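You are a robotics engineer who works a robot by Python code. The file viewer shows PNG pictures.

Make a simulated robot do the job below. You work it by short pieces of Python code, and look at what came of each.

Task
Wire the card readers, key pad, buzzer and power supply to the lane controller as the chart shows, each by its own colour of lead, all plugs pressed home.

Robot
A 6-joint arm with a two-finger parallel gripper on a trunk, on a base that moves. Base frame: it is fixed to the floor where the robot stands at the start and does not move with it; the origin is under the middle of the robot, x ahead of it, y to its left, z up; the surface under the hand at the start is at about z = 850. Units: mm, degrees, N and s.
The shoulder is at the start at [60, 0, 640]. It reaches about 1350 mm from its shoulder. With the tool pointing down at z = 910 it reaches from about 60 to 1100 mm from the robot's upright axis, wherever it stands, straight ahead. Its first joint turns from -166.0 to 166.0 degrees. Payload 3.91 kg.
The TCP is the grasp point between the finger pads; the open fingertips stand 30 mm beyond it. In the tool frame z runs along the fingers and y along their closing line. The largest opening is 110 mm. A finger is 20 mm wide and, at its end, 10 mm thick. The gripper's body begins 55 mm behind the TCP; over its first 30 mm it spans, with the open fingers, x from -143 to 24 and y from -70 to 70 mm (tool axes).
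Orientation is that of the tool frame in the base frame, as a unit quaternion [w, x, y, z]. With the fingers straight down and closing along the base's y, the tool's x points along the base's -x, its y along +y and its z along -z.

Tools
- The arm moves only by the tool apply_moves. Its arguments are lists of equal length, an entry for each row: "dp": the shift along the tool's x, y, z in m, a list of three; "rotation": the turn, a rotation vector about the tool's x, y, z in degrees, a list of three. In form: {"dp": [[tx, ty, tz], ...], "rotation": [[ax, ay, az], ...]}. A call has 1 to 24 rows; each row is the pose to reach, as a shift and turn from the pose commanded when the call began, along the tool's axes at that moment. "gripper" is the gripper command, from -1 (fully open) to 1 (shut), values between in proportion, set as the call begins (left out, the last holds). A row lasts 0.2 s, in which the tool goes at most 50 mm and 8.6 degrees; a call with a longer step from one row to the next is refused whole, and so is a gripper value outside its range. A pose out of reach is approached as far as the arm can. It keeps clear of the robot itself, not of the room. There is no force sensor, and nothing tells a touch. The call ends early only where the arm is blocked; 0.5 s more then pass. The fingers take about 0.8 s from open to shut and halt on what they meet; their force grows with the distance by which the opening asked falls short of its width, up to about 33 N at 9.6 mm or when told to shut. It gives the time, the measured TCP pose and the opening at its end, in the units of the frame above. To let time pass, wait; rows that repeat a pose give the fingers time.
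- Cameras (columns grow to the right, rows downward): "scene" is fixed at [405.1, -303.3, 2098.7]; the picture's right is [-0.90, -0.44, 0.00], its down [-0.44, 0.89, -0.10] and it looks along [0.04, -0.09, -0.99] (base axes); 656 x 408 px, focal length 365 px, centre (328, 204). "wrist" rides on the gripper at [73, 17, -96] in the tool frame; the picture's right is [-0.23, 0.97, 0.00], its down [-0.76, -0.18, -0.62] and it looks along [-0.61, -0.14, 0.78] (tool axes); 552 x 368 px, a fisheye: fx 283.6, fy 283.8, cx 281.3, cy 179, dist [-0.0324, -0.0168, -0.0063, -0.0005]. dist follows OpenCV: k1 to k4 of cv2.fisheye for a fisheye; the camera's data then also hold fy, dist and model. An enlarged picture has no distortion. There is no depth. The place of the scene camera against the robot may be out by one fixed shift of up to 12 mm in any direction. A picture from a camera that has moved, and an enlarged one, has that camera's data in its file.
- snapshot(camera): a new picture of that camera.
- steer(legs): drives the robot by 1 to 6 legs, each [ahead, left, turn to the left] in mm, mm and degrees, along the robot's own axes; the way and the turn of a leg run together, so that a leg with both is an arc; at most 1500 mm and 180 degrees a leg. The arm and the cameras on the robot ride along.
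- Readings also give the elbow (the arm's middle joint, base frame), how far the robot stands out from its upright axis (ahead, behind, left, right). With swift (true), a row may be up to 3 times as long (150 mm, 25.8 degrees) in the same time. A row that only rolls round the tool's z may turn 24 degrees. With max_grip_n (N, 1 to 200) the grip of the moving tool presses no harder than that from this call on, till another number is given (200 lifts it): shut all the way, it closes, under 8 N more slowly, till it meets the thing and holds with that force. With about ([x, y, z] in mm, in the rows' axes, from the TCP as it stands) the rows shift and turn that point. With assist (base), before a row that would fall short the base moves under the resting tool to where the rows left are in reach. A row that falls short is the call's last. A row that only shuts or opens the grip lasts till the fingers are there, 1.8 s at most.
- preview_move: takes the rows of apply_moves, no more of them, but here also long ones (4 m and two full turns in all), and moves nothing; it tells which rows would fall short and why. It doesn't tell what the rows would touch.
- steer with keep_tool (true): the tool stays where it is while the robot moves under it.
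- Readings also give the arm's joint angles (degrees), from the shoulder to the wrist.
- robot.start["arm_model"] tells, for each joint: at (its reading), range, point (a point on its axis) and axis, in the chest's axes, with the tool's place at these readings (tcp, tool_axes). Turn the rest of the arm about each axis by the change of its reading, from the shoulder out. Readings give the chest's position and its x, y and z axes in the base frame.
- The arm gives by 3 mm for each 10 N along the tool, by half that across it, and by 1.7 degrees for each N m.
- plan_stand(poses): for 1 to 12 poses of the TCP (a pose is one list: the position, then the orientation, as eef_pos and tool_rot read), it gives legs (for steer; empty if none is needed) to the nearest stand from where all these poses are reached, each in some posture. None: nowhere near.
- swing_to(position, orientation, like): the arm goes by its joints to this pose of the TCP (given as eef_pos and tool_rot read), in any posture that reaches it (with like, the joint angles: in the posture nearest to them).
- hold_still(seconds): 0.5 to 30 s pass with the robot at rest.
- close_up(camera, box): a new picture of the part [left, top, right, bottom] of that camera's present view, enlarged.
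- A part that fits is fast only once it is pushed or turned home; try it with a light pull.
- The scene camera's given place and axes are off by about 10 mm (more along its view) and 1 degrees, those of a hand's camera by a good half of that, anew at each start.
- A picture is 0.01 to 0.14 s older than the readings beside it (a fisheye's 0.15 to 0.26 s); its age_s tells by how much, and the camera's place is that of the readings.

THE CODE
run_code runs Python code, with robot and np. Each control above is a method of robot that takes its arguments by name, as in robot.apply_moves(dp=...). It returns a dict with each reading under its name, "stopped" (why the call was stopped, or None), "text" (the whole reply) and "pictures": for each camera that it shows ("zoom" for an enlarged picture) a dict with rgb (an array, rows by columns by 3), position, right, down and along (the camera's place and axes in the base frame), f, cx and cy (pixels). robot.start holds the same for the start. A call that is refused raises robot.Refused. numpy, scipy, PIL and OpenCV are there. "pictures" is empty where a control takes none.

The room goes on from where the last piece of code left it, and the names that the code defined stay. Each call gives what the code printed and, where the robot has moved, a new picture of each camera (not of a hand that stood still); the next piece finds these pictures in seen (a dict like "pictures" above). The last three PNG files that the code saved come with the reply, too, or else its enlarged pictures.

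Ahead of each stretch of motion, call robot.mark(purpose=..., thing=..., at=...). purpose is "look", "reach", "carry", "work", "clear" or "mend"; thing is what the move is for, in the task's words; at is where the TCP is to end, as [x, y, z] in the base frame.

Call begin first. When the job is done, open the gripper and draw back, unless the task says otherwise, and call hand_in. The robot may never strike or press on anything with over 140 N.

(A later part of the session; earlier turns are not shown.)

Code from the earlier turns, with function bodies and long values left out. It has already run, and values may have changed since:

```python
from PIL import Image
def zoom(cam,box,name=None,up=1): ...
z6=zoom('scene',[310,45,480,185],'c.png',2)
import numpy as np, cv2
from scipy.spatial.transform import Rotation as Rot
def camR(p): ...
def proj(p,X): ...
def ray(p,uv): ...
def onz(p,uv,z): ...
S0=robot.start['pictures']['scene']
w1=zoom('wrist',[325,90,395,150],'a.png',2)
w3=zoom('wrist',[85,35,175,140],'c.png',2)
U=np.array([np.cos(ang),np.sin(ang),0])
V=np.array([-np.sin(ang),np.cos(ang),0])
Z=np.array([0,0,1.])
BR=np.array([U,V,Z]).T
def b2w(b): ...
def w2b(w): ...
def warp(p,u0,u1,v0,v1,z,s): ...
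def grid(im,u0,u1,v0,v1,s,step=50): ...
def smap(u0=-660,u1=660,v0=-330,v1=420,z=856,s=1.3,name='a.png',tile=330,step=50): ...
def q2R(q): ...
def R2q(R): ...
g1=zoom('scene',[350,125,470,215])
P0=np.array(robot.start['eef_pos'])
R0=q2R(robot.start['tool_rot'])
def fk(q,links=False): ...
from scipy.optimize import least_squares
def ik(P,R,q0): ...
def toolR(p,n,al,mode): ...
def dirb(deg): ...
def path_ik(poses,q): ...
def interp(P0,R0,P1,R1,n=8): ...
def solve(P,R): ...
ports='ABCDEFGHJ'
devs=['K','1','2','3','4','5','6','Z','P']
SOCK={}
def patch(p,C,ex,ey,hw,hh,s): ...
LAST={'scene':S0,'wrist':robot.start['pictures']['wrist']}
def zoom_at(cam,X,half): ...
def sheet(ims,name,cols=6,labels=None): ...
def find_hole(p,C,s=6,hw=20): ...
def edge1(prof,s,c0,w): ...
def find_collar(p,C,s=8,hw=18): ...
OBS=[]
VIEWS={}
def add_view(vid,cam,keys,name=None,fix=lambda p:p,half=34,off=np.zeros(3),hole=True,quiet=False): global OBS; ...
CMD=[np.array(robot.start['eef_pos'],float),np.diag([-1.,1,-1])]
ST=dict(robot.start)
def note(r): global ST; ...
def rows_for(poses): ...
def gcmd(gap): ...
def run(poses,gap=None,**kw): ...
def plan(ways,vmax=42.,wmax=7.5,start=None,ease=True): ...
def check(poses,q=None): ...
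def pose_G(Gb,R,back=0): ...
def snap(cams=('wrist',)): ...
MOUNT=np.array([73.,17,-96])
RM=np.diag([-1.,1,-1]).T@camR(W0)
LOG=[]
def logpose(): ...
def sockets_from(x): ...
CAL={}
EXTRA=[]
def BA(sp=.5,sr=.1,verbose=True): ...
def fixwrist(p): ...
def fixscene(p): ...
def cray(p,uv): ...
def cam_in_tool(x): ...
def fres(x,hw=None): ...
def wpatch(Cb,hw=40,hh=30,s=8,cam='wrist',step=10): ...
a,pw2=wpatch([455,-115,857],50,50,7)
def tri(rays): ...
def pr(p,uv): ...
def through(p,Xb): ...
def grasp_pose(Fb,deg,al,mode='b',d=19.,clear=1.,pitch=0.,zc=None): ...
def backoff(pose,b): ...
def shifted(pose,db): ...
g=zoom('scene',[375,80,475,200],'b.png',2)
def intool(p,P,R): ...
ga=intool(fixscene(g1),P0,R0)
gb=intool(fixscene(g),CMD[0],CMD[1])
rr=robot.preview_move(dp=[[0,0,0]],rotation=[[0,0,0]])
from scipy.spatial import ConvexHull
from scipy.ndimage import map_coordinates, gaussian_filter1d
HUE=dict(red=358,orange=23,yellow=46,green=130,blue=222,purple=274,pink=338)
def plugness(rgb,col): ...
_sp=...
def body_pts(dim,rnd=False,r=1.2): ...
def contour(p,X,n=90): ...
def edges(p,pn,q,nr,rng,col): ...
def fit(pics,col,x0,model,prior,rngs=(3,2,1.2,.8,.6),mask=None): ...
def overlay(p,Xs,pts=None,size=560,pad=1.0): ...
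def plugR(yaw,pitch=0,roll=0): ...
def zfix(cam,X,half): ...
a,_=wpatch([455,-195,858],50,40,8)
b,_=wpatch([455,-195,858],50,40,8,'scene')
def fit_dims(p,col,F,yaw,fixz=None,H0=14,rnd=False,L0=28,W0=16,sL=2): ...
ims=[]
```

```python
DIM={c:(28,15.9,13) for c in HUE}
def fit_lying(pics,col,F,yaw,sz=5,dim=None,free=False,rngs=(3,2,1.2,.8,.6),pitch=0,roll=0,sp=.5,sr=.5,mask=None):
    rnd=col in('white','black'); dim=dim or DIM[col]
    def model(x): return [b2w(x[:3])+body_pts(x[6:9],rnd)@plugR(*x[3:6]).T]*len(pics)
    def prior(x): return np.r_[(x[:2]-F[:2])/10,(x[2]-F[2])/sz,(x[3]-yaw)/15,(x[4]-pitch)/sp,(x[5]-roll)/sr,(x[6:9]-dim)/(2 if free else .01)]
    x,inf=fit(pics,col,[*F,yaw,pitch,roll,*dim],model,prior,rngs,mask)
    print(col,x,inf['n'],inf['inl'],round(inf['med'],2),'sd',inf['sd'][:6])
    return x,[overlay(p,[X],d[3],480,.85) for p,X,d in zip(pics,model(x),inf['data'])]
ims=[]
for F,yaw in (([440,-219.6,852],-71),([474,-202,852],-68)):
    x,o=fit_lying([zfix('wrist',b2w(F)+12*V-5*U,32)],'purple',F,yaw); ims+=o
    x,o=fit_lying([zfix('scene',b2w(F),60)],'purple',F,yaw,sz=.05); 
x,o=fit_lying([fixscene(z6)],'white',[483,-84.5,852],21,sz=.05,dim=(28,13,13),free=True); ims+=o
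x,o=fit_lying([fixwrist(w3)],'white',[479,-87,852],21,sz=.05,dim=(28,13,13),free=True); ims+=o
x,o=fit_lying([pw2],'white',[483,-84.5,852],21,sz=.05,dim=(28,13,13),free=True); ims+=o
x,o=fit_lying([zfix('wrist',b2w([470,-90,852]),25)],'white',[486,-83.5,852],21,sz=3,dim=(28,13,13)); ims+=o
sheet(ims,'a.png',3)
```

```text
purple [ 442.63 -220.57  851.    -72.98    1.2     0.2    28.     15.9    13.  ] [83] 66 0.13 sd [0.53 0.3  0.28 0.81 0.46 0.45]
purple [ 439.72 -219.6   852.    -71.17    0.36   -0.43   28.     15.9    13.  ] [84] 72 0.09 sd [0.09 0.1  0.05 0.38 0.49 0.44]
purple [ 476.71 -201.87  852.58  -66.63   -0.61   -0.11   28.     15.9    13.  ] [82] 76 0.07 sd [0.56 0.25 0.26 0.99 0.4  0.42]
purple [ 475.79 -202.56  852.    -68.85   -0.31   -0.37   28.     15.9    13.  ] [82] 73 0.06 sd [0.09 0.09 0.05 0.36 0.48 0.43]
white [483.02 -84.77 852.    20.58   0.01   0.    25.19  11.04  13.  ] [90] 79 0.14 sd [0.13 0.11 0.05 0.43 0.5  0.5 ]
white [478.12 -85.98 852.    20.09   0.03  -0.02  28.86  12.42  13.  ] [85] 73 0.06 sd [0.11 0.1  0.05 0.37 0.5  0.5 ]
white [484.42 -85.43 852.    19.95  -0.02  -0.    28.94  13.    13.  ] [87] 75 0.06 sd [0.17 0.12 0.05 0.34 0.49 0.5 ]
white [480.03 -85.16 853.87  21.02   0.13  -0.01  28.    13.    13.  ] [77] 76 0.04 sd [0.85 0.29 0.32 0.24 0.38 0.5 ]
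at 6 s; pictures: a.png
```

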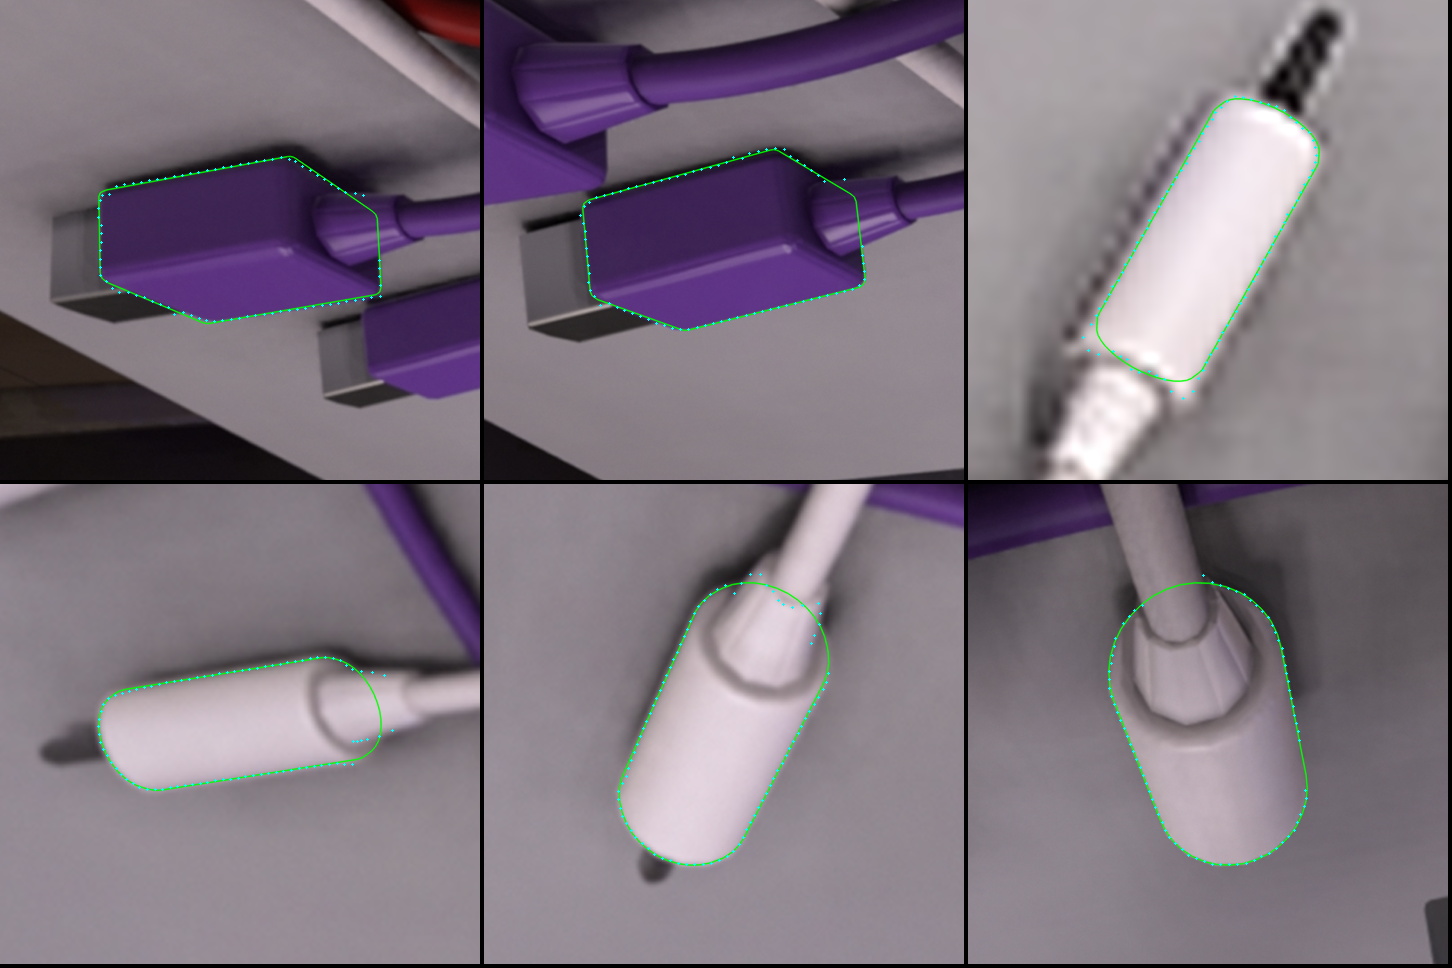

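```python
def cmdcam(p):
    c,R=cam_in_tool(CAL['x']); q=dict(p); q['position']=CMD[0]+CMD[1]@c; q['right'],q['down'],q['along']=(CMD[1]@R).T; return q
def zc(X,half):
    keep=LAST['wrist']; LAST['wrist']=cmdcam(keep)
    try: return cmdcam(zoom_at('wrist',X,half))
    finally: LAST['wrist']=keep
DIM['white']=(28,13,13); DIM['black']=(28,13,13)
x,o=fit_lying([zc(b2w([468,-90,853]),25)],'white',[479,-85.5,853],21,sz=1)
TZ=846.3
gp=grasp_pose(x[:2],x[3],40,d=20,clear=.7)
ps=plan([backoff(gp,14),gp],vmax=18,wmax=3); check(ps); print(len(ps))
r=run(ps); snap(); logpose()
p=zc(b2w(x[:3])-14*dirb(21),30); sheet([p['rgb']],'a.png')
x2,o=fit_lying([p],'white',x[:3],x[3],sz=2); sheet(o,'b.png')
```

```text
white [477.45 -84.91 853.14  20.96   0.25   0.    28.    13.    13.  ] [78] 78 0.04 sd [0.8  0.27 0.3  0.23 0.38 0.5 ]
qmin [ 69.  11.   0. 101. -49.  24.  50.   0.] qmax [ 70.  14.   0. 103. -37.  28.  62.   0.] maxstep [0. 1. 0. 1. 8. 3. 8. 0.]
4
t 7.2 tcp [ 441.61 -101.13  877.5 ] err [-1.71 -3.15  3.56] rot [-0.02 -0.18  0.02] gap 30.1 q [69.7, 13.2, 0.0, 102.5, -48.3, 23.9, 61.1] 
  tcp(cam)-cmd [-0.47 -1.78  3.83]  eef-cmd [-1.71 -3.15  3.56]  cam in tool [ 71.74  17.83 -94.91]
white [490.86 -81.98 851.48  18.47  -0.52  -0.01  28.    13.    13.  ] [60] 33 0.23 sd [1.63 0.5  0.23 0.51 0.45 0.5 ]
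at 7 s; pictures: scene, wrist, a.png, b.png
```

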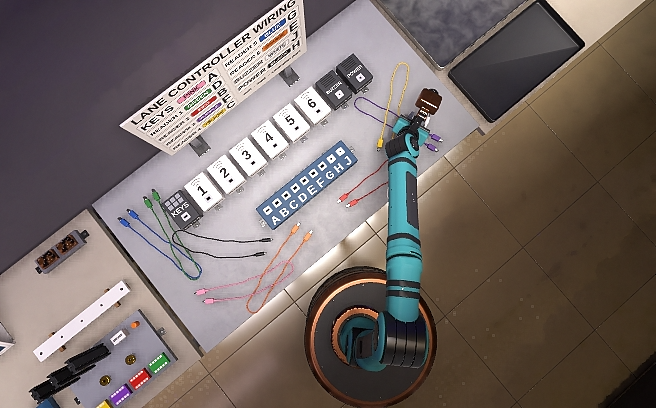

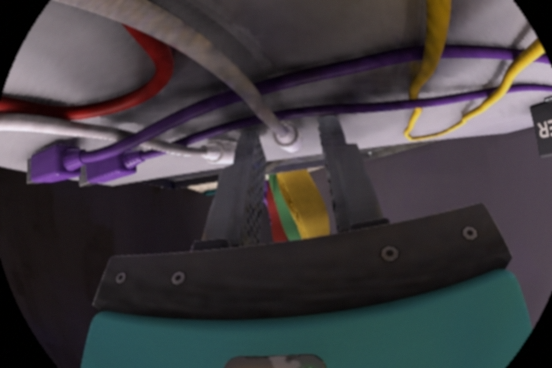

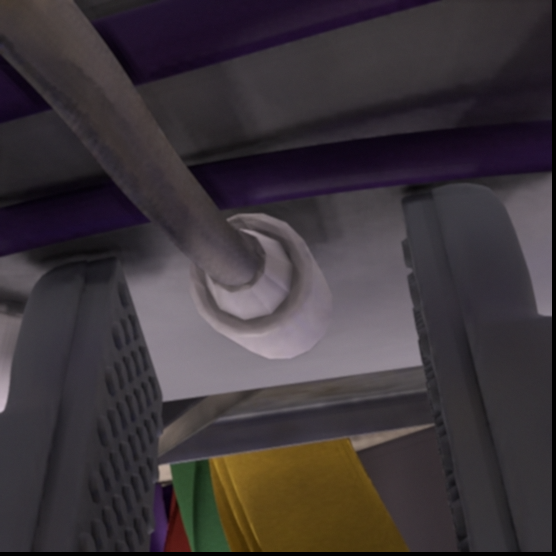

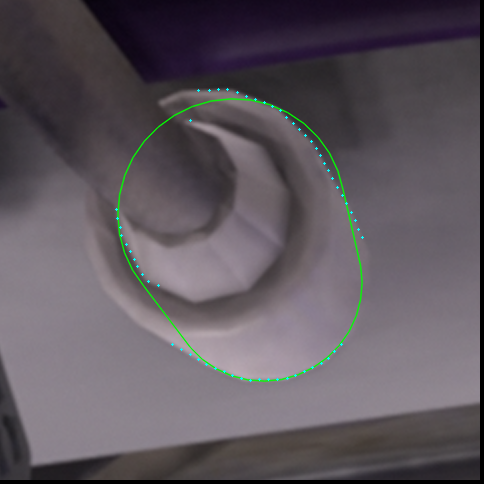

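```python
c=p['position']; n=p['rgb'].shape[0]
im=Image.fromarray(p['rgb']).crop((150,170,390,410)).resize((960,960),Image.LANCZOS); im.save('a.png')
for dz in (0,-1.5,-3):
  for dx in (0,):
    xx,o=fit_lying([p],'white',[x[0]+dx,x[1],x[2]+dz],x[3],sz=2,rngs=(1.2,.8,.6))
sheet(o,'b.png')
r=robot.hold_still(seconds=.5); note(r); snap(); logpose()
```

```text
white [490.84 -81.98 851.48  18.49  -0.52  -0.02  28.    13.    13.  ] [60] 33 0.24 sd [1.63 0.5  0.23 0.5  0.45 0.5 ]
white [477.47 -85.95 853.19  16.38  -0.18  -0.    28.    13.    13.  ] [48] 40 0.07 sd [1.66 0.49 0.24 0.48 0.46 0.5 ]
white [486.44 -83.17 850.54  18.37  -0.01  -0.01  28.    13.    13.  ] [32] 19 0.21 sd [2.68 0.88 0.69 0.85 0.5  0.5 ]
t 7.7 tcp [ 441.61 -101.13  877.5 ] err [-1.71 -3.15  3.56] rot [ 0.07 -0.1   0.17] gap 30.1 q [69.7, 13.2, 0.0, 102.5, -48.3, 23.9, 61.2] 
  tcp(cam)-cmd [-0.54 -1.47  3.71]  eef-cmd [-1.71 -3.15  3.56]  cam in tool [ 71.79  18.14 -94.8 ]
at 8 s; pictures: scene, wrist, a.png, b.png
```

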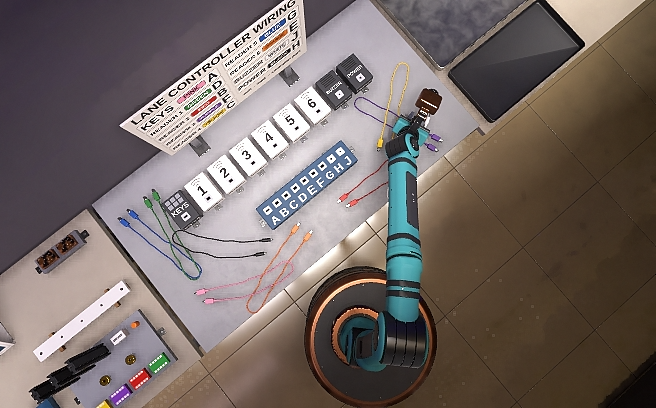

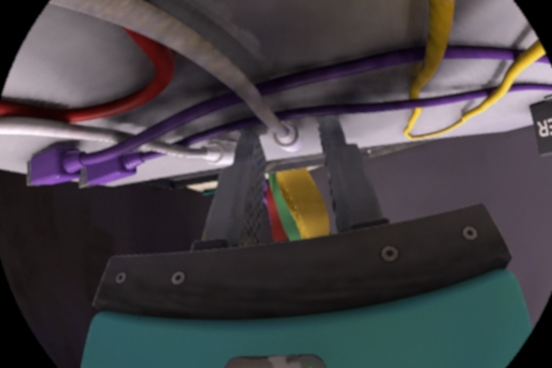

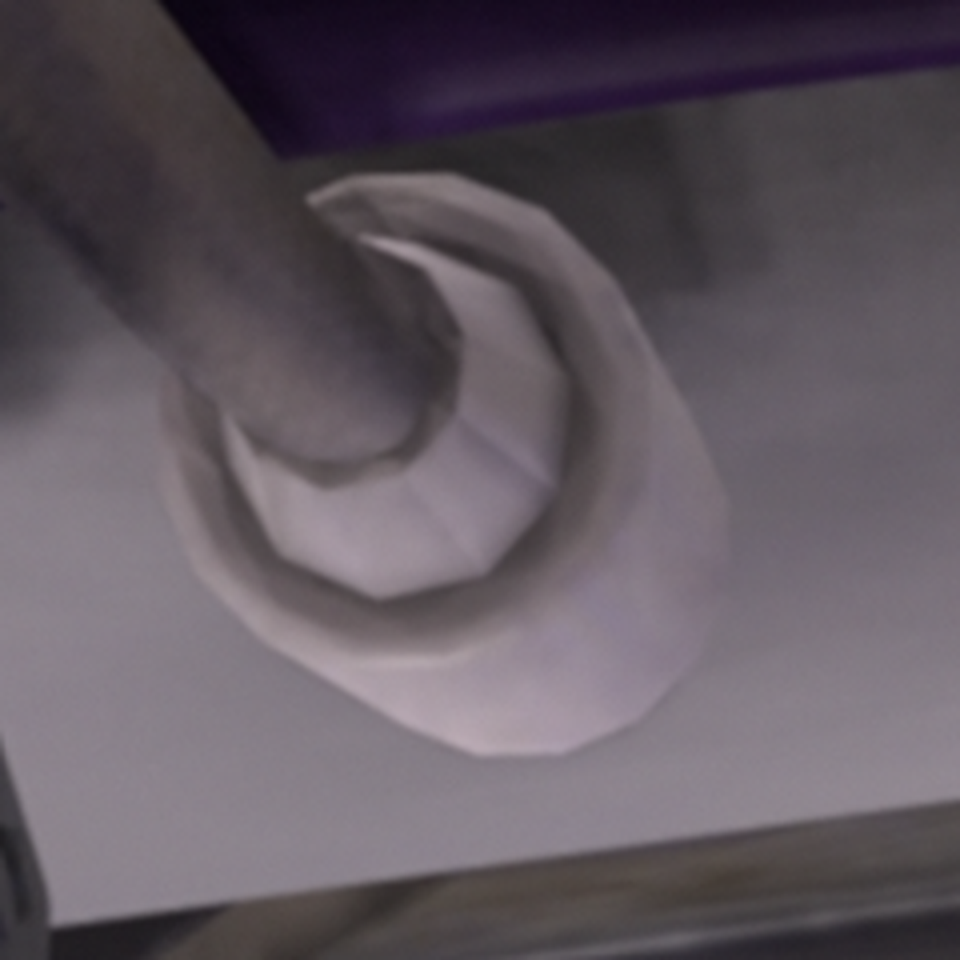

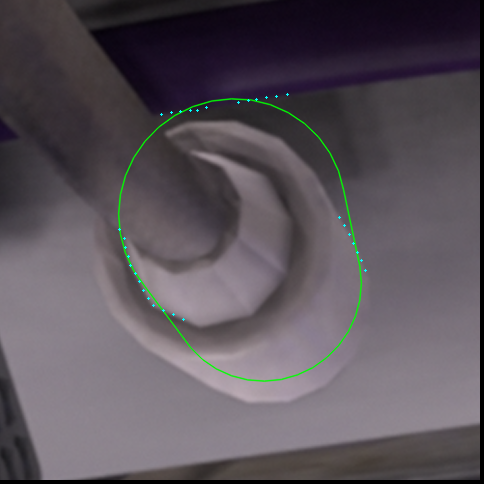

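```python
def circ(p,uv,dpx,D):
    d=ray(p,uv)[0]; cs=d@p['along']; return p['position']+d*(p['f']*D/dpx/cs)
rear=circ(p,np.array([150+408/4,170+420/4]),496/4,13); 
fr=ray(p,np.array([150+530/4,170+552/4]))[0]; front=p['position']+fr*(np.linalg.norm(rear-p['position'])+25.5)
print(w2b(rear),w2b(front),'cam',w2b(p['position']))
print('corner cmd',w2b(CMD[0]+CMD[1]@np.array([10,0,30])))
print('tool',(rear-CMD[0])@CMD[1],(front-CMD[0])@CMD[1])
```

```text
[454.38 -94.66 853.36] [478.57 -85.1  853.08] cam [ 323.14 -129.56  879.89]
corner cmd [458.77 -92.06 847.  ]
tool [ 8.36 -0.86 22.05] [-8.14 -0.58 42.16]
at 8 s; pictures: none, as the robot has not moved
```

```python
def cmdview(vid,P,R): VIEWS[vid].update(pos=P+R@MOUNT,R=R@RM)
cmdview('w0',P0,np.diag([-1.,1,-1])); cmdview('w1',*LOG[0][:2]); cmdview('w2',*LOG[1][:2])
BA(.4,.08)
robot.mark(purpose='reach',thing='white lead, first plug',at=[float(v) for v in CMD[0]])
r=run([tuple(CMD)],gap=0); snap()
pg=zc(rear,28); sheet([pg['rgb']],'a.png')
```

```text
rms 0.31
ctrl [  4.83 -16.26 889.03] 0.1 +- [0.81 1.25 0.69]
dev [  4.54 143.24 889.51] 0.11 96.42 +- [1.3  1.31 0.96]
scene [-4.17 14.42 24.69  0.1   0.81 -0.12] +- [6.21 2.6  1.37 0.24 0.21 0.2 ]
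wrist [-3.91  0.25 -2.72 -0.26 -0.57 -0.25] +- [0.49 0.39 0.52 0.13 0.17 0.13]  cam in tool [ 75.34  13.53 -98.29]
views {'w0': [-0.12, -0.41, 0.61, -0.05, -0.14, -0.07], 'w1': [-0.01, -0.06, -0.08, -0.03, 0.01, -0.08], 'w2': [0.13, 0.48, -0.51, 0.32, 0.08, 0.16]}
t 8.2 tcp [441.86 -99.49 876.7 ] err [-1.46 -1.5   2.76] rot [ 0.08 -0.22  0.06] gap 11.0 q [69.8, 13.3, 0.0, 102.4, -48.4, 23.8, 61.2]
at 8 s; pictures: scene, wrist, a.png
```

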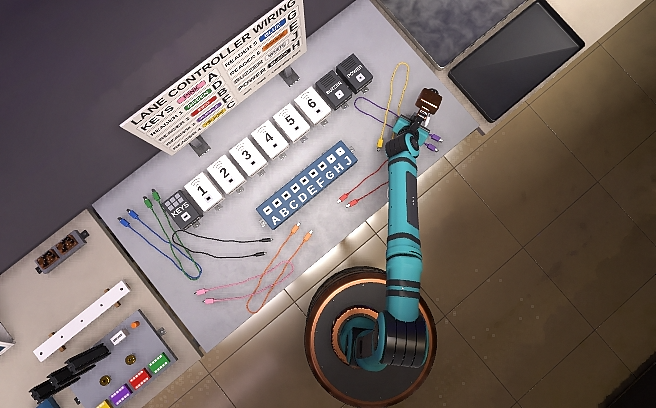

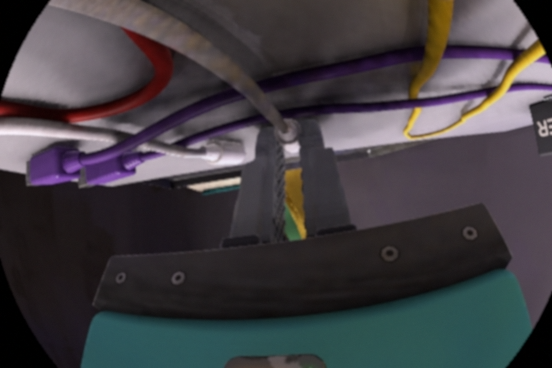

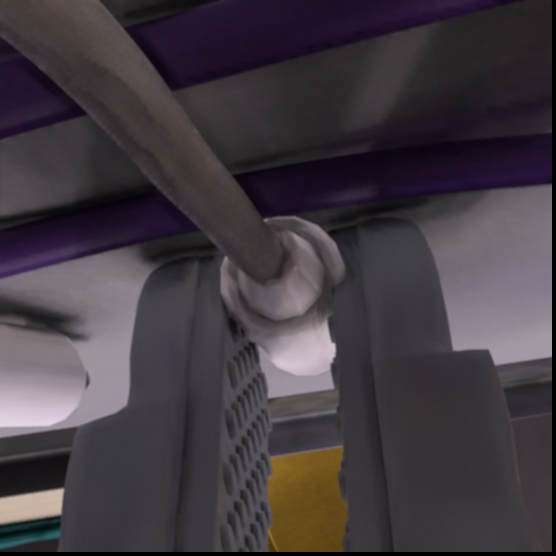

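```python
SOCK.update(CAL['S'])
HELD={}
def set_held(col,al,Ft):
    a=np.radians(al); p=np.array([-np.sin(a),0,np.cos(a)]); n=np.array([-np.cos(a),0,-np.sin(a)])
    HELD.update(col=col,F=np.array(Ft,float),R=np.array([p,np.cross(n,p),n]).T)
def tool_for(F,Rp):
    R=Rp@HELD['R'].T; return (F-R@HELD['F'],R)
def upR(side): n=dirb(side); return np.array([-Z,np.cross(n,-Z),n]).T
def ins_pose(k,side,h,d=(0,0)): return tool_for(SOCK[k]+Z*h+U*d[0]+V*d[1],upR(side))
def via(Fb,yaw,pitch): return tool_for(b2w(Fb),plugR(yaw,pitch))
def boxpts(x,y,z,n=3): return np.array([[a,b,c] for a in np.linspace(*x,n) for b in np.linspace(*y,2*n+1) for c in np.linspace(*z,n)])
_cam=np.array([75.3,13.5,-98.3])+boxpts((-13,13),(-13,13),(-22,2))@RM.T
PARTS=dict(finger=boxpts((-10,10),(-22,22),(-55,30)),body=boxpts((-24,24),(-70,70),(-110,-55)),
  bulge=np.array([[x,y,z] for x,z in((-144,-60),(-146,-70),(-118,-55),(-130,-57),(-130,-112),(-100,-100)) for y in np.linspace(-33,33,7)]),
  cam=_cam, wrist=np.array([[52*np.cos(a),52*np.sin(a),z] for a in np.arange(12)*np.pi/6 for z in(-135,-170,-205,-250)]))
PLUGGED=set()
def obstacles():
    B=[('table',(-640,640),(-255,400),(700,TZ)),('ctrl',(-186,196),(-76,13),(800,889.2)),('chart',(-330,350),(335,420),(800,1300))]
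    for k in devs: u=w2b(SOCK[k])[0]; B.append(('dev'+k,(u-39,u+39),(117,231),(800,889.4)))
    for k in PLUGGED: u,v,_=w2b(SOCK[k]); B.append(('plug'+k,(u-7,u+7),(v-8,v+8),(880,930)))
    return B
def clearance(poses,skip=()):
    res={}
    for i,(P,R) in enumerate(poses):
        for nm,pts in PARTS.items():
            X=w2b(P+pts@R.T)
            for ob,*b in obstacles():
                if ob in skip: continue
                b=np.array(b); d=np.maximum(b[:,0]-X,X-b[:,1]); dd=np.where((d<0).all(1),d.max(1),np.linalg.norm(np.maximum(d,0),axis=1)).min()
                if dd<res.get((nm,ob),(25,))[0]: res[(nm,ob)]=(round(float(dd),1),i)
    print('clear',sorted([(v[0],k,v[1]) for k,v in res.items()])[:7])
set_held('white',40,[-8.2,0,42])
tgt=ins_pose('J',21,21)
ways=[via([470,-86,905],21,12),via([330,-55,960],21,60),ins_pose('J',21,50,(12,0)),tgt]
ps=plan(ways); check(ps); clearance(ps[1:]); print(len(ps))
```

```text
qmin [ 61.  14.   0.  65. -37.  28.  24.   0.] qmax [ 70.  28.   0.  99.  22. 118.  50.   0.] maxstep [ 2.  2.  0.  6. 13. 10. 13.  0.]
clear []
15
at 8 s; pictures: none, as the robot has not moved
```

```python
side=-3
tgt=ins_pose('J',side,21)
ways=[via([470,-86,905],19,12),via([330,-55,960],7,58),ins_pose('J',side,50,(12,0)),tgt]
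ps=plan(ways); Q=check(ps); clearance(ps[1:]); print(len(ps))
assert np.abs(Q[:,5]).max()<112
robot.mark(purpose='carry',thing='white lead to port J',at=[float(v) for v in ins_pose('J',side,0)[0]])
r=run(ps); snap(); logpose()
ph=zc(SOCK['J']+Z*20,32); sheet([ph['rgb']],'a.png')
g2=zoom('scene',[330,110,430,190],'b.png',2)
```

```text
qmin [ 64.  14.   0.  68. -37.  29.  34.   0.] qmax [ 70.  24.   0.  99.  32. 107.  54.   0.] maxstep [ 1.  1.  0.  6. 12. 10. 11.  0.]
clear []
15
t 11.8 tcp [185.21 -19.91 949.6 ] err [-0.3  -2.85  2.13] rot [0.   0.06 0.08] gap 11.7 q [64.2, 21.3, 0.0, 80.3, 31.8, 102.9, 53.2] 
  tcp(cam)-cmd [ 0.42 -2.71  1.87]  eef-cmd [-0.3  -2.85  2.13]  cam in tool [ 72.28  17.18 -96.26]
at 12 s; pictures: scene, wrist, a.png, b.png
```

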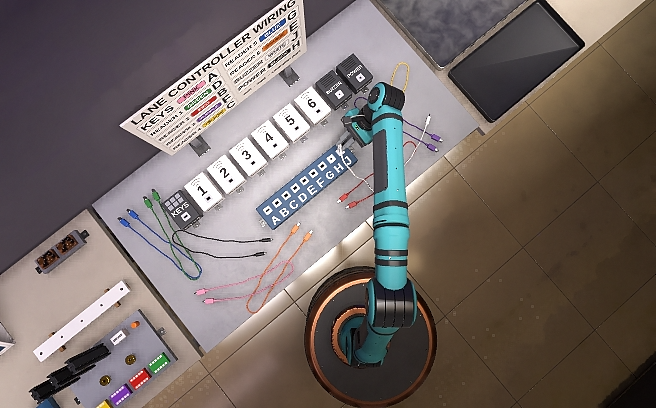

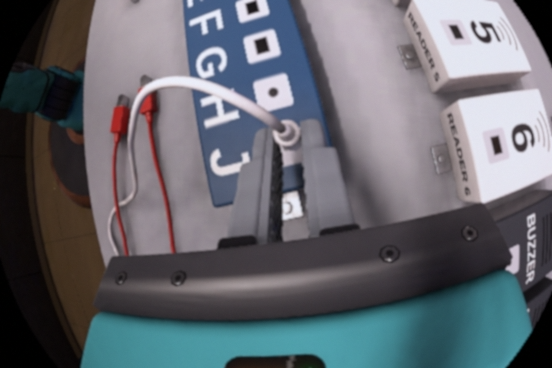

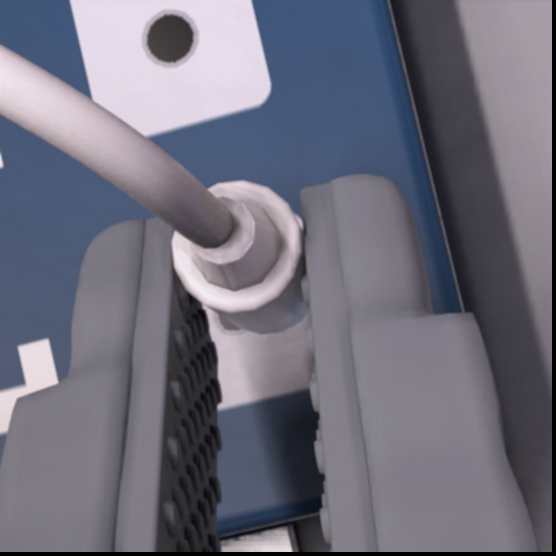

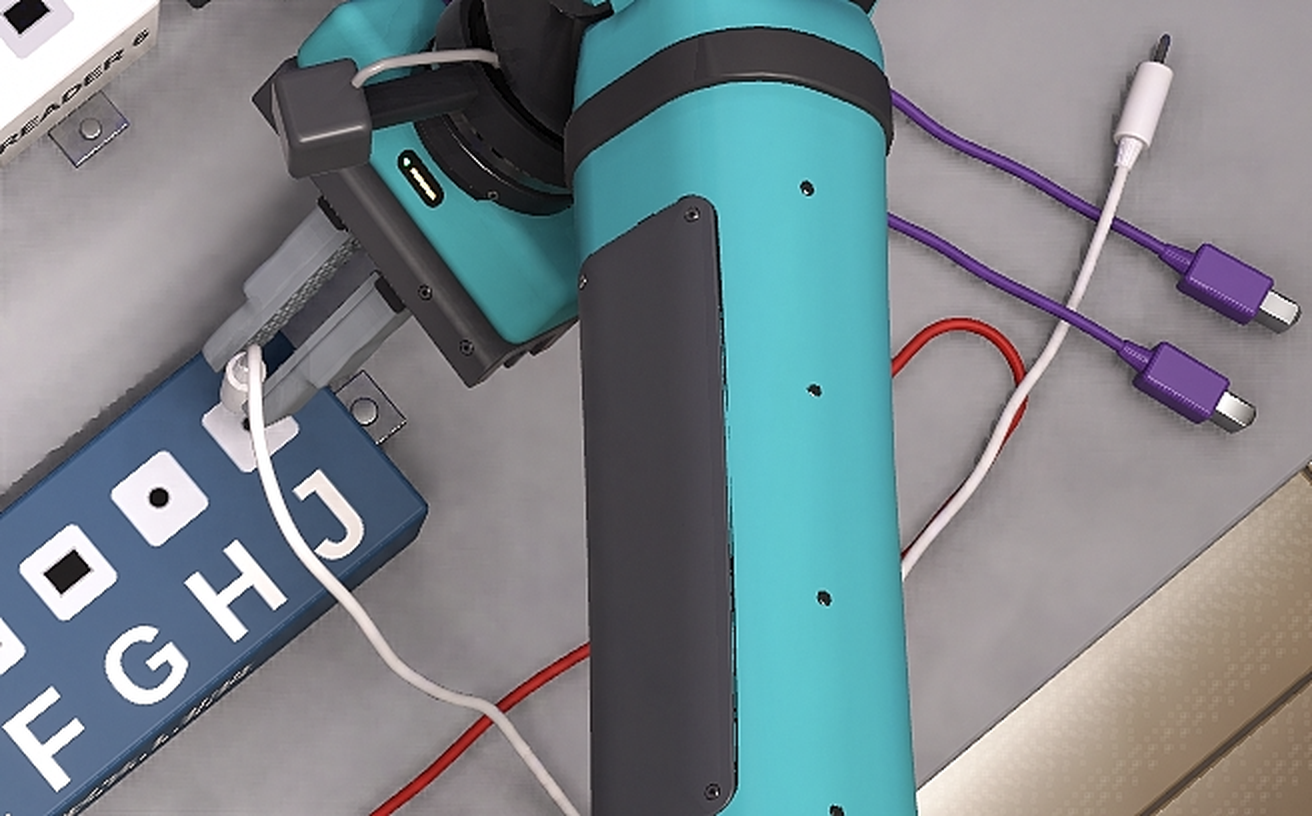

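```python
def wview(vid,keys,name=None,half=24,hole=True):
    add_view(vid,'wrist',keys,name,fix=cmdcam,half=half,hole=hole); cmdview(vid,*CMD)
wview('hJ',list('HGF')+['5','6'],'a.png')
BA(.4,.08); SOCK.update(CAL['S'])
ph=zc(CMD[0]+CMD[1]@np.array([3,0,28]),14)
Image.fromarray(ph['rgb']).resize((1104,1104),Image.LANCZOS).save('b.png')
```

```text
H [125.16 -23.58 889.03] [ 24.1  24.3 173.8]
G [ 86.37 -23.71 889.03] [ 24.1  24.3 196.3]
5 [102.13 130.62 889.51] [24.2 24.1 59.9]
6 [195.36 131.3  889.51] [24.3 24.2 59.3]
rms 0.41
ctrl [  2.54 -21.84 888.12] 0.67 +- [0.4  0.66 0.65]
dev [  0.61 137.28 887.71] 0.67 96.31 +- [0.63 0.68 0.77]
scene [ 5.27 10.76 26.13 -0.48  1.24 -0.73] +- [5.72 2.41 1.23 0.21 0.19 0.12]
wrist [-5.15  1.03 -4.04  0.07 -0.07 -0.66] +- [0.39 0.33 0.57 0.09 0.11 0.1 ]  cam in tool [ 75.83  12.36 -99.8 ]
views {'w0': [-0.37, -0.33, 0.37, -0.01, -0.02, -0.07], 'w1': [-0.38, -0.14, -0.57, -0.08, 0.06, -0.05], 'w2': [-0.1, 0.73, -0.6, 0.25, 0.19, 0.15], 'hJ': [3.06, -0.1, 0.88, -0.0, -0.09, -0.06]}
at 12 s; pictures: a.png, b.png
```

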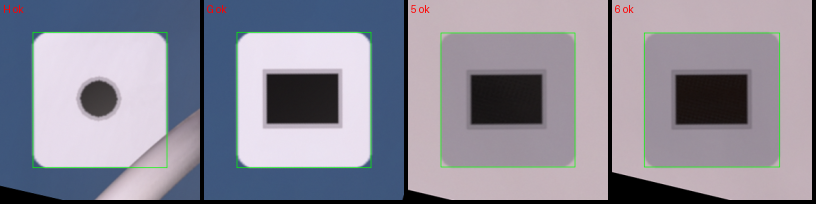

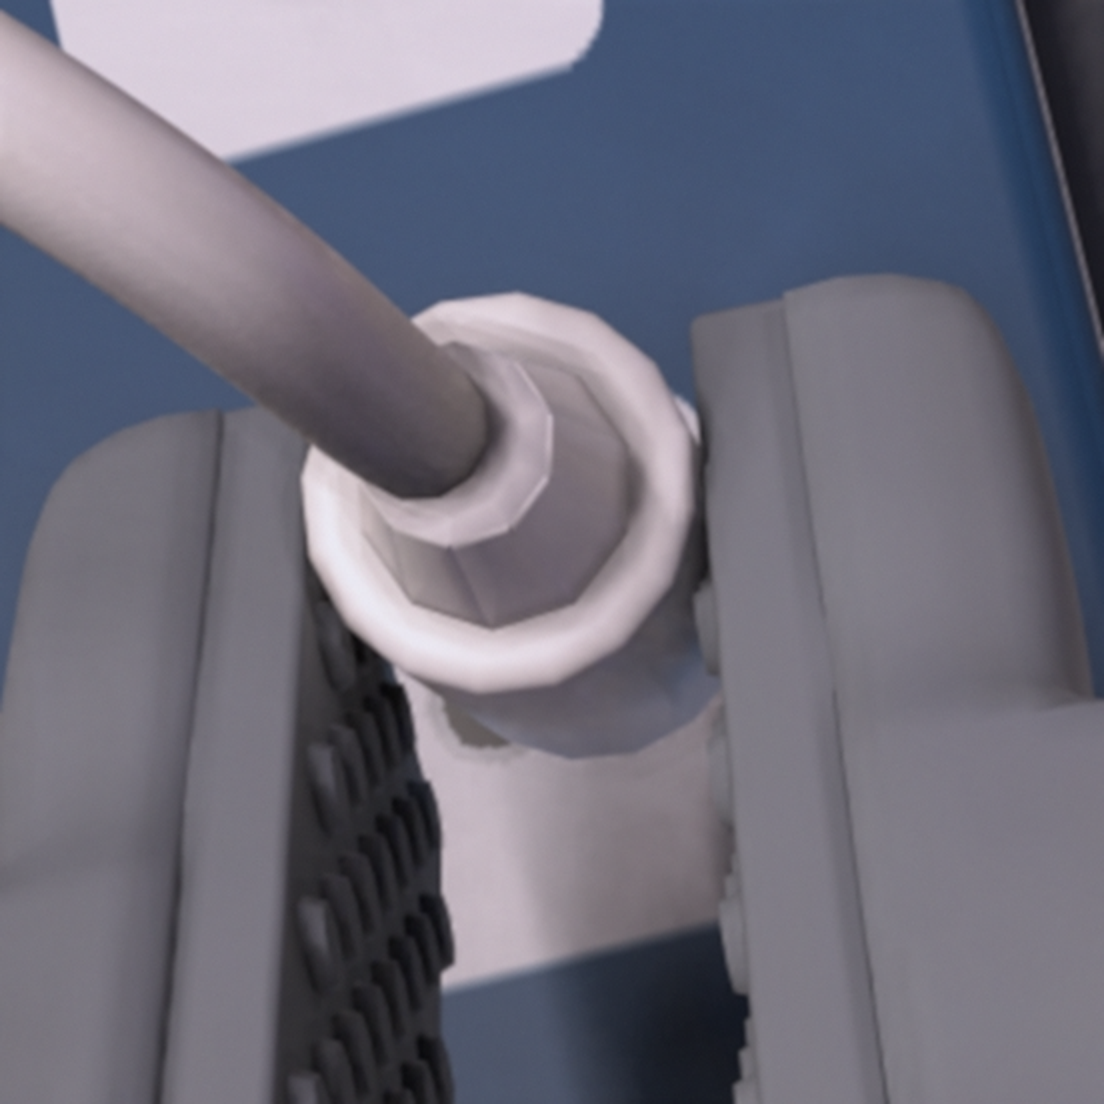

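```python
old=[o for o in OBS if o[0]=='hJ']
r=robot.hold_still(seconds=.5); note(r); snap(); logpose()
wview('hJ',list('HGF')+['5','6'])
new=[o for o in OBS if o[0]=='hJ']
print([(a[1],((b[2]-a[2])*200).round(2)) for a,b in zip(old,new)])
keep=EXTRA[:]; EXTRA[:]=keep[1:]; BA(.4,.08); EXTRA[:]=keep
```

```text
t 12.3 tcp [186.19 -19.15 949.1 ] err [ 0.67 -2.09  1.63] rot [-0.06 -0.03  0.1 ] gap 11.7 q [64.1, 21.3, 0.0, 80.3, 31.7, 102.8, 53.2] 
  tcp(cam)-cmd [-1.   -1.92  0.77]  eef-cmd [ 0.67 -2.09  1.63]  cam in tool [ 73.74  17.08 -94.27]
H [123.55 -23.32 888.12] [ 25.   25.2 160.1]
G [ 83.18 -23.83 888.12] [ 25.1  25.2 184.8]
5 [ 96.87 138.38 887.71] [25.6 25.6 58.1]
6 [194.92 139.36 887.71] [25.5 25.6 57.6]
[('H', array([ 0.16, -0.52, -0.16])), ('G', array([-0.11, -1.05, -0.55])), ('5', array([ 1.44, -0.86, -1.84])), ('6', array([ 1.89,  0.02, -1.91]))]
rms 0.33
ctrl [  2.67 -22.09 891.44] 0.39 +- [0.52 0.95 1.05]
dev [  1.58 137.48 891.9 ] 0.41 96.42 +- [0.75 0.99 1.12]
scene [-10.75  18.72  26.68   0.16   0.73  -0.41] +- [5.7  2.54 1.62 0.21 0.19 0.14]
wrist [-4.53 -0.98 -7.55 -0.25 -0.34 -0.33] +- [0.92 0.78 0.92 0.09 0.13 0.1 ]  cam in tool [  79.35   13.82 -101.3 ]
views {'w0': [0.09, 0.15, 0.27, 0.01, -0.08, 0.1], 'w1': [-0.43, -0.4, 0.35, -0.12, 0.0, -0.06], 'w2': [-0.37, 0.23, 0.01, 0.12, 0.0, -0.04], 'hJ': [1.06, -0.03, -0.94, 0.0, -0.04, -0.04]}
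at 12 s; pictures: scene, wrist, 159_zoom.png, 160_zoom.png, 161_zoom.png
```

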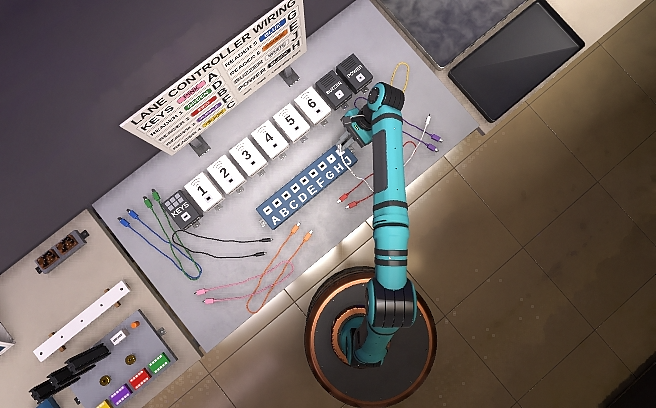

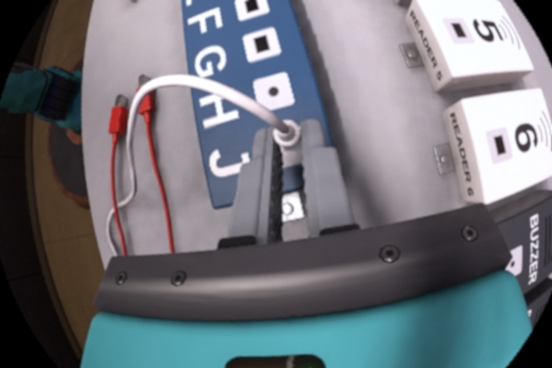

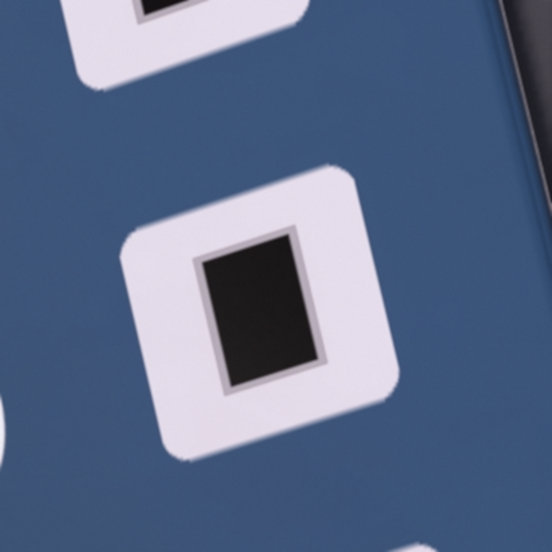

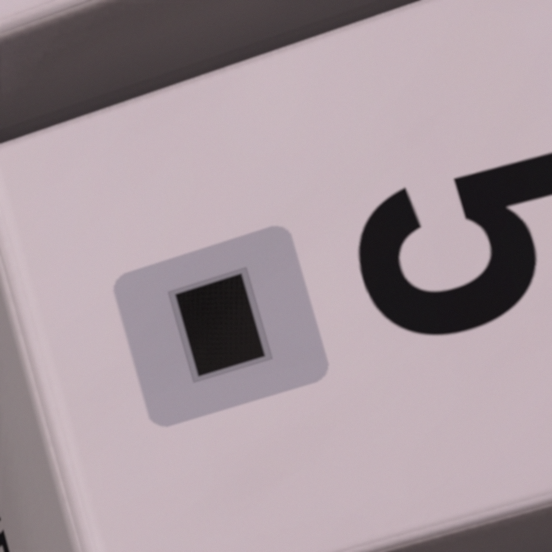

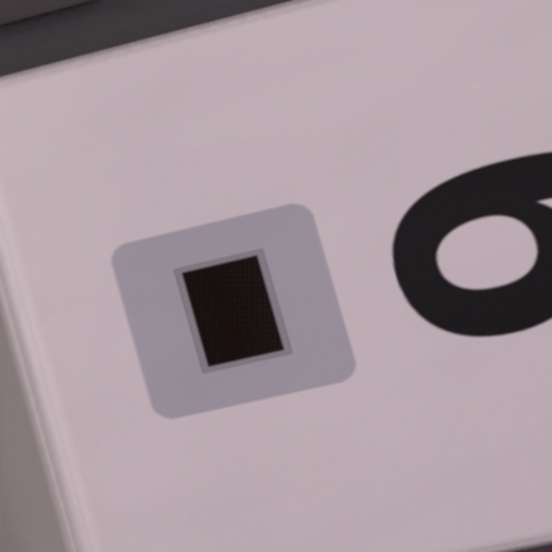

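```python
# scene observations from the hole centroids measured at the start
hs=dict(zip(list(ports)+devs,[(-157.32,-.15),(-117.74,.01),(-78.4,-.2),(-38.98,-.13),(.32,-.16),(39.66,-.29),(79.1,-.16),(118.23,-.33),(157.46,-.34),(-377.91,154.02),(-283.1,154),(-188.7,153.66),(-94.46,153.45),(-.38,153.17),(93.52,152.99),(187.23,152.67),(280.92,152.69),(374.25,152.38)]))
OBS=[o for o in OBS if o[0]!='S']
for k,(u,v) in hs.items():
    d=(b2w([u,v,885 if k in ports else 897])-S0['position'])@camR(S0); OBS.append(('S',k,d/np.linalg.norm(d)))
HS={k:(13.6,9.4) for k in 'BCDEFG123456'}; HS.update(A=(13.6,5.9),K=(13.6,5.9),H=(6.9,6.9),P=(6.9,6.9),J=(4.7,4.7),Z=(4.7,4.7))
def wview(vid,keys=None,name=None,half=20,off=np.zeros(3)):
    global OBS
    OBS=[o for o in OBS if o[0]!=vid]; VIEWS[vid]=dict(cam='wrist'); cmdview(vid,*CMD)
    L=cmdcam(LAST['wrist']); ims=[]; labs=[]; out=[]
    for k in keys or list(ports)+devs:
        if k in PLUGGED: continue
        X=SOCK[k]+off; q=proj(L,X)[0]; d=X-L['position']
        if not(25<q[0]<527 and 10<q[1]<255-0.1*(q[0]-100)) or -d[2]/np.linalg.norm(d)<.4: continue
        p=zc(X,half); C,im,sz=find_hole(p,X,s=8,hw=14)
        ok=C is not None and abs(sz[0]/HS[k][0]-1)<.09 and abs(sz[1]/HS[k][1]-1)<.11 and abs(sz[2]/(sz[0]*sz[1])-(.785 if k in 'HJPZ' else .97))<.075
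        ims.append(cv2.resize(im,(150,150),interpolation=cv2.INTER_AREA)); labs.append(k+(' ok' if ok else ' BAD'))
        if not ok: continue
        d=(C-p['position'])@camR(p); OBS.append((vid,k,d/np.linalg.norm(d))); out.append((k,((C-SOCK[k])@BR)[:2].round(1).tolist()))
    print('holes',out)
    if name and ims: sheet(ims,name,8,labs)
    return ims,labs
LOOSE={'w1':8,'w2':8}
def BA(sp=.5,sr=.1,verbose=True):
    wv=[v for v in VIEWS if VIEWS[v]['cam']=='wrist']
    x0=np.r_[CAL['x'][:21],np.zeros(6*len(wv))]
    sig=np.array([np.array([sp]*3+[sr]*3)*LOOSE.get(v,1) for v in wv])
    vi={v:[i for i,o in enumerate(OBS) if o[0]==v] for v in VIEWS}; D=np.array([o[2] for o in OBS]); K=[o[1] for o in OBS]
    def unpack(x):
        S=sockets_from(x); cams={}
        for v,d in VIEWS.items():
            if d['cam']=='scene': cams[v]=(d['pos']+x[9:12],d['R']@Rot.from_rotvec(np.radians(x[12:15])).as_matrix())
            else:
                e=x[21+6*wv.index(v):][:6]
                cams[v]=(d['pos']+d['R']@x[15:18]+e[:3],Rot.from_rotvec(np.radians(e[3:])).as_matrix()@d['R']@Rot.from_rotvec(np.radians(x[18:21])).as_matrix())
        return S,cams
    def f(x):
        S,cams=unpack(x); r=[]
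        for v,ii in vi.items():
            if not ii: continue
            c,R=cams[v]; X=(np.array([S[K[i]] for i in ii])-(.5*Z if v in('w0','w1','w2') else 0)-c)@R; d=D[ii]
            r.append(((X-d*(X*d).sum(1)[:,None])/.1).ravel())
        return np.concatenate(r+[x[9:12]/12,x[12:15]/.8,x[15:18]/4,x[18:21]/.5,(x[21:].reshape(-1,6)/sig).ravel()]+[g(x) for g in EXTRA])
    s=least_squares(f,x0,loss='soft_l1',f_scale=2.,x_scale='jac'); x=s.x
    sd=np.sqrt(np.diag(np.linalg.pinv(s.jac.T@s.jac)))
    S,cams=unpack(x); CAL.update(x=x,S=S,cams=cams,sd=sd); SOCK.update(S)
    if verbose:
        print('rms',np.sqrt(np.mean(s.fun[:3*len(OBS)]**2)).round(2),'ctrl',x[:3],np.degrees(x[3]).round(2),'+-',sd[:3],'dev',x[4:7],np.degrees(x[7]).round(2),x[8].round(2))
        print('scene',x[9:15],'wrist',x[15:21],'+-',sd[15:21],' cam in tool',MOUNT+RM@x[15:18])
        print('views',{v:np.r_[x[21+6*i:24+6*i]@BR,x[24+6*i:27+6*i]@BR].round(2).tolist() for i,v in enumerate(wv[-6:],max(0,len(wv)-6))})
wview('hJ',name='a.png'); BA()
def toolcam(p):
    c,R=cam_in_tool(CAL['x']); q=dict(p); q['position']=c; q['right'],q['down'],q['along']=R.T; return q
def heldR(al,yaw=0,roll=0):
    a=np.radians(al); p=np.array([-np.sin(a),0,np.cos(a)]); n=np.array([-np.cos(a),0,-np.sin(a)])
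    return np.array([p,np.cross(n,p),n]).T@Rot.from_euler('ZX',[yaw,roll],degrees=True).as_matrix()
def fit_round_pts(p,rim,sil,x0,rad=6.5):
    p=toolcam(p); a=np.linspace(0,2*np.pi,200)
    def dist(Q,pts): 
        return np.array([cv2.pointPolygonTest(Q.astype(np.float32),(float(u),float(v)),True) for u,v in pts])
    def f(x):
        R=heldR(x[3],x[4]); c1=proj(p,x[:3]+np.c_[np.full(200,-26.8),rad*np.cos(a),rad*np.sin(a)]@R.T)
        q=proj(p,x[:3]+body_pts((28,2*rad,13),True)@R.T); h=q[ConvexHull(q).vertices]; ppm=p['f']/150
        return np.r_[dist(c1,rim)/ppm/.08,dist(h,sil)/ppm/.08,x[1]/.7,x[4]/.7,(x[3]-x0[3])/8,((x[:3]-x0[:3])@heldR(x0[3])[:,0])/2]
    s=least_squares(f,x0,diff_step=None,x_scale=1,jac=lambda x:np.array([(f(x+e*.02)-f(x-e*.02))/.04 for e in np.eye(5)]).T); print('held',s.x,'rms',np.sqrt(np.mean(s.fun**2)).round(2)); return s.x
rim=np.array([(303,480),(310,555),(350,625),(410,672),(475,692),(555,683),(625,645),(675,583),(698,510),(690,435),(655,365),(590,315),(518,292),(440,304)])/2
sil=np.array([(432,690),(470,718),(505,738),(572,757),(637,752),(690,722),(718,692)])/2
xh=fit_round_pts(ph,rim,sil,np.array([-8.2,0,42,40,0.]))
```

```text
holes [('G', [-2.1, -2.0]), ('H', [-1.2, -2.2]), ('5', [-1.5, 2.5]), ('6', [1.7, 2.3])]
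rms 0.44 ctrl [  3.27 -20.8  887.66] 0.02 +- [0.62 0.96 0.77] dev [  3.24 138.18 888.3 ] 0.03 96.37
scene [-8.07 18.35 22.37  0.13  0.81 -0.03] wrist [-4.78  0.75 -2.33 -0.03 -0.25 -0.04] +- [0.48 0.4  0.54 0.13 0.15 0.16]  cam in tool [ 74.92  12.53 -98.29]
views {'w0': [0.53, -1.1, 0.33, -0.11, -0.02, 0.06], 'w1': [-2.68, -4.9, -1.95, 0.04, -0.44, -0.27], 'w2': [-2.15, -4.35, -0.41, -0.6, -0.04, 0.01], 'hJ': [-0.66, 1.74, -0.32, 0.02, -0.01, -0.11]}
held [-6.95 -0.11 41.4  38.6   0.41] rms 0.46
at 12 s; pictures: a.png
```

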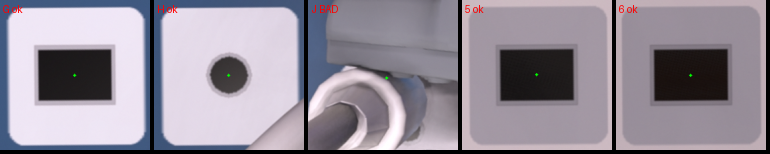

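```python
TRUE=[None,None]
def pnp(vid):
    ob=[o for o in OBS if o[0]==vid]; L=cmdcam(LAST['wrist']); c0=L['position']; R0_=camR(L); G=CMD[0]+CMD[1]@np.array([0,0,25.])
    def cam(e):
        dR=Rot.from_rotvec(np.radians(e[3:])).as_matrix(); return G+e[:3]+dR@(c0-G),dR@R0_
    def f(e):
        c,R=cam(e); r=[]
        for _,k,d in ob: X=(SOCK[k]-c)@R; r.extend((X-d*(X@d))/.08)
        return np.r_[r,e[:3]/4,e[3:]/PNP_SR[0]]
    s=least_squares(f,np.zeros(6),loss='soft_l1',f_scale=2.); c,R=cam(s.x); ct,Rt=cam_in_tool(CAL['x'])
    TRUE[1]=R@Rt.T; TRUE[0]=c-TRUE[1]@ct
    print('true-cmd',s.x[:3]@BR,'rot',s.x[3:]@BR,'n',len(ob),'rms',np.sqrt(np.mean(s.fun[:3*len(ob)]**2)).round(2),'sd',np.sqrt(np.diag(np.linalg.pinv(s.jac.T@s.jac)))[:3])
    return s.x
PNP_SR=[.3]
def settle():
    r=robot.hold_still(seconds=.5); note(r); snap()
NV=[0]
def local(keep=False,name=None):
    global OBS
    NV[0]+=1; vid='v%d'%NV[0]; ims=wview(vid,name=name); e=pnp(vid)
    if not keep: OBS=[o for o in OBS if o[0]!=vid]; del VIEWS[vid]
    return e
def tocmd(pose,E=None):
    dP,dR=E if E is not None else offset()
    R=dR.T@pose[1]; G=pose[0]+pose[1]@HELD['F']-dP
    return (G-R@HELD['F'],R)
def offset(): return ((TRUE[0]+TRUE[1]@HELD['F'])-(CMD[0]+CMD[1]@HELD['F']),TRUE[1]@CMD[1].T)
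NOSE={c:13.5 for c in DIM}
def report(k):
    F=TRUE[0]+TRUE[1]@HELD['F']; Rp=TRUE[1]@HELD['R']; tip=F+Rp[:,0]*NOSE[HELD['col']]
    print('F-sock',(F-SOCK[k])@BR,'tip-sock',(tip-SOCK[k])@BR,'tilt',np.degrees(Rp[:,0]@BR)[:2],'n',np.degrees(np.arctan2(*(Rp[:,2]@BR)[1::-1])).round(1))
def set_held2(col,x): HELD.update(col=col,F=np.array(x[:3]),R=heldR(*x[3:]),x=np.array(x))
set_held2('white',[-6.95,-.11,41.4,38.6,.2])
pnp('hJ'); report('J'); E=offset()
ps=[tocmd(ins_pose('J',side,h),E) for h in (18,16,15,13,11,9)]
clearance([ins_pose('J',side,0)])
robot.mark(purpose='work',thing='white plug into port J',at=[float(v) for v in ins_pose('J',side,0)[0]])
r=run(ps); settle(); local(); report('J')
ph2=zc(CMD[0]+CMD[1]@np.array([3,0,28]),14)
sheet([ph['rgb'],ph2['rgb']],'a.png')
```

```text
true-cmd [-0.62  2.02 -0.08] rot [-0.11 -0.04 -0.08] n 4 rms 0.28 sd [0.13 0.26 0.29]
F-sock [ 0.38  6.68 23.55] tip-sock [ 0.06  6.72 10.05] tilt [-1.35  0.17] n -3.1
clear [(5.4, ('finger', 'ctrl'), 0)]
t 13.8 tcp [186.76 -25.58 936.7 ] err [ 2.48 -1.98  3.28] rot [-0.2   0.04 -0.05] gap 11.7 q [64.2, 20.7, 0.0, 82.2, 30.4, 101.1, 52.5] 
t 14.4 tcp [186.67 -25.62 936.7 ] err [ 2.39 -2.02  3.28] rot [-0.23 -0.12 -0.21] gap 11.7 q [64.2, 20.7, 0.0, 82.2, 30.4, 101.1, 52.5] 
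holes [('G', [0.4, -2.5]), ('H', [0.2, -2.3]), ('5', [-0.7, -2.4]), ('6', [-0.6, -1.9])]
true-cmd [-0.05  2.29  0.49] rot [-0.23  0.01 -0.24] n 4 rms 0.17 sd [0.09 0.24 0.31]
F-sock [0.55 0.24 9.57] tip-sock [ 0.54  0.21 -3.93] tilt [-0.05 -0.12] n -3.2
at 14 s; pictures: scene, wrist, a.png
```

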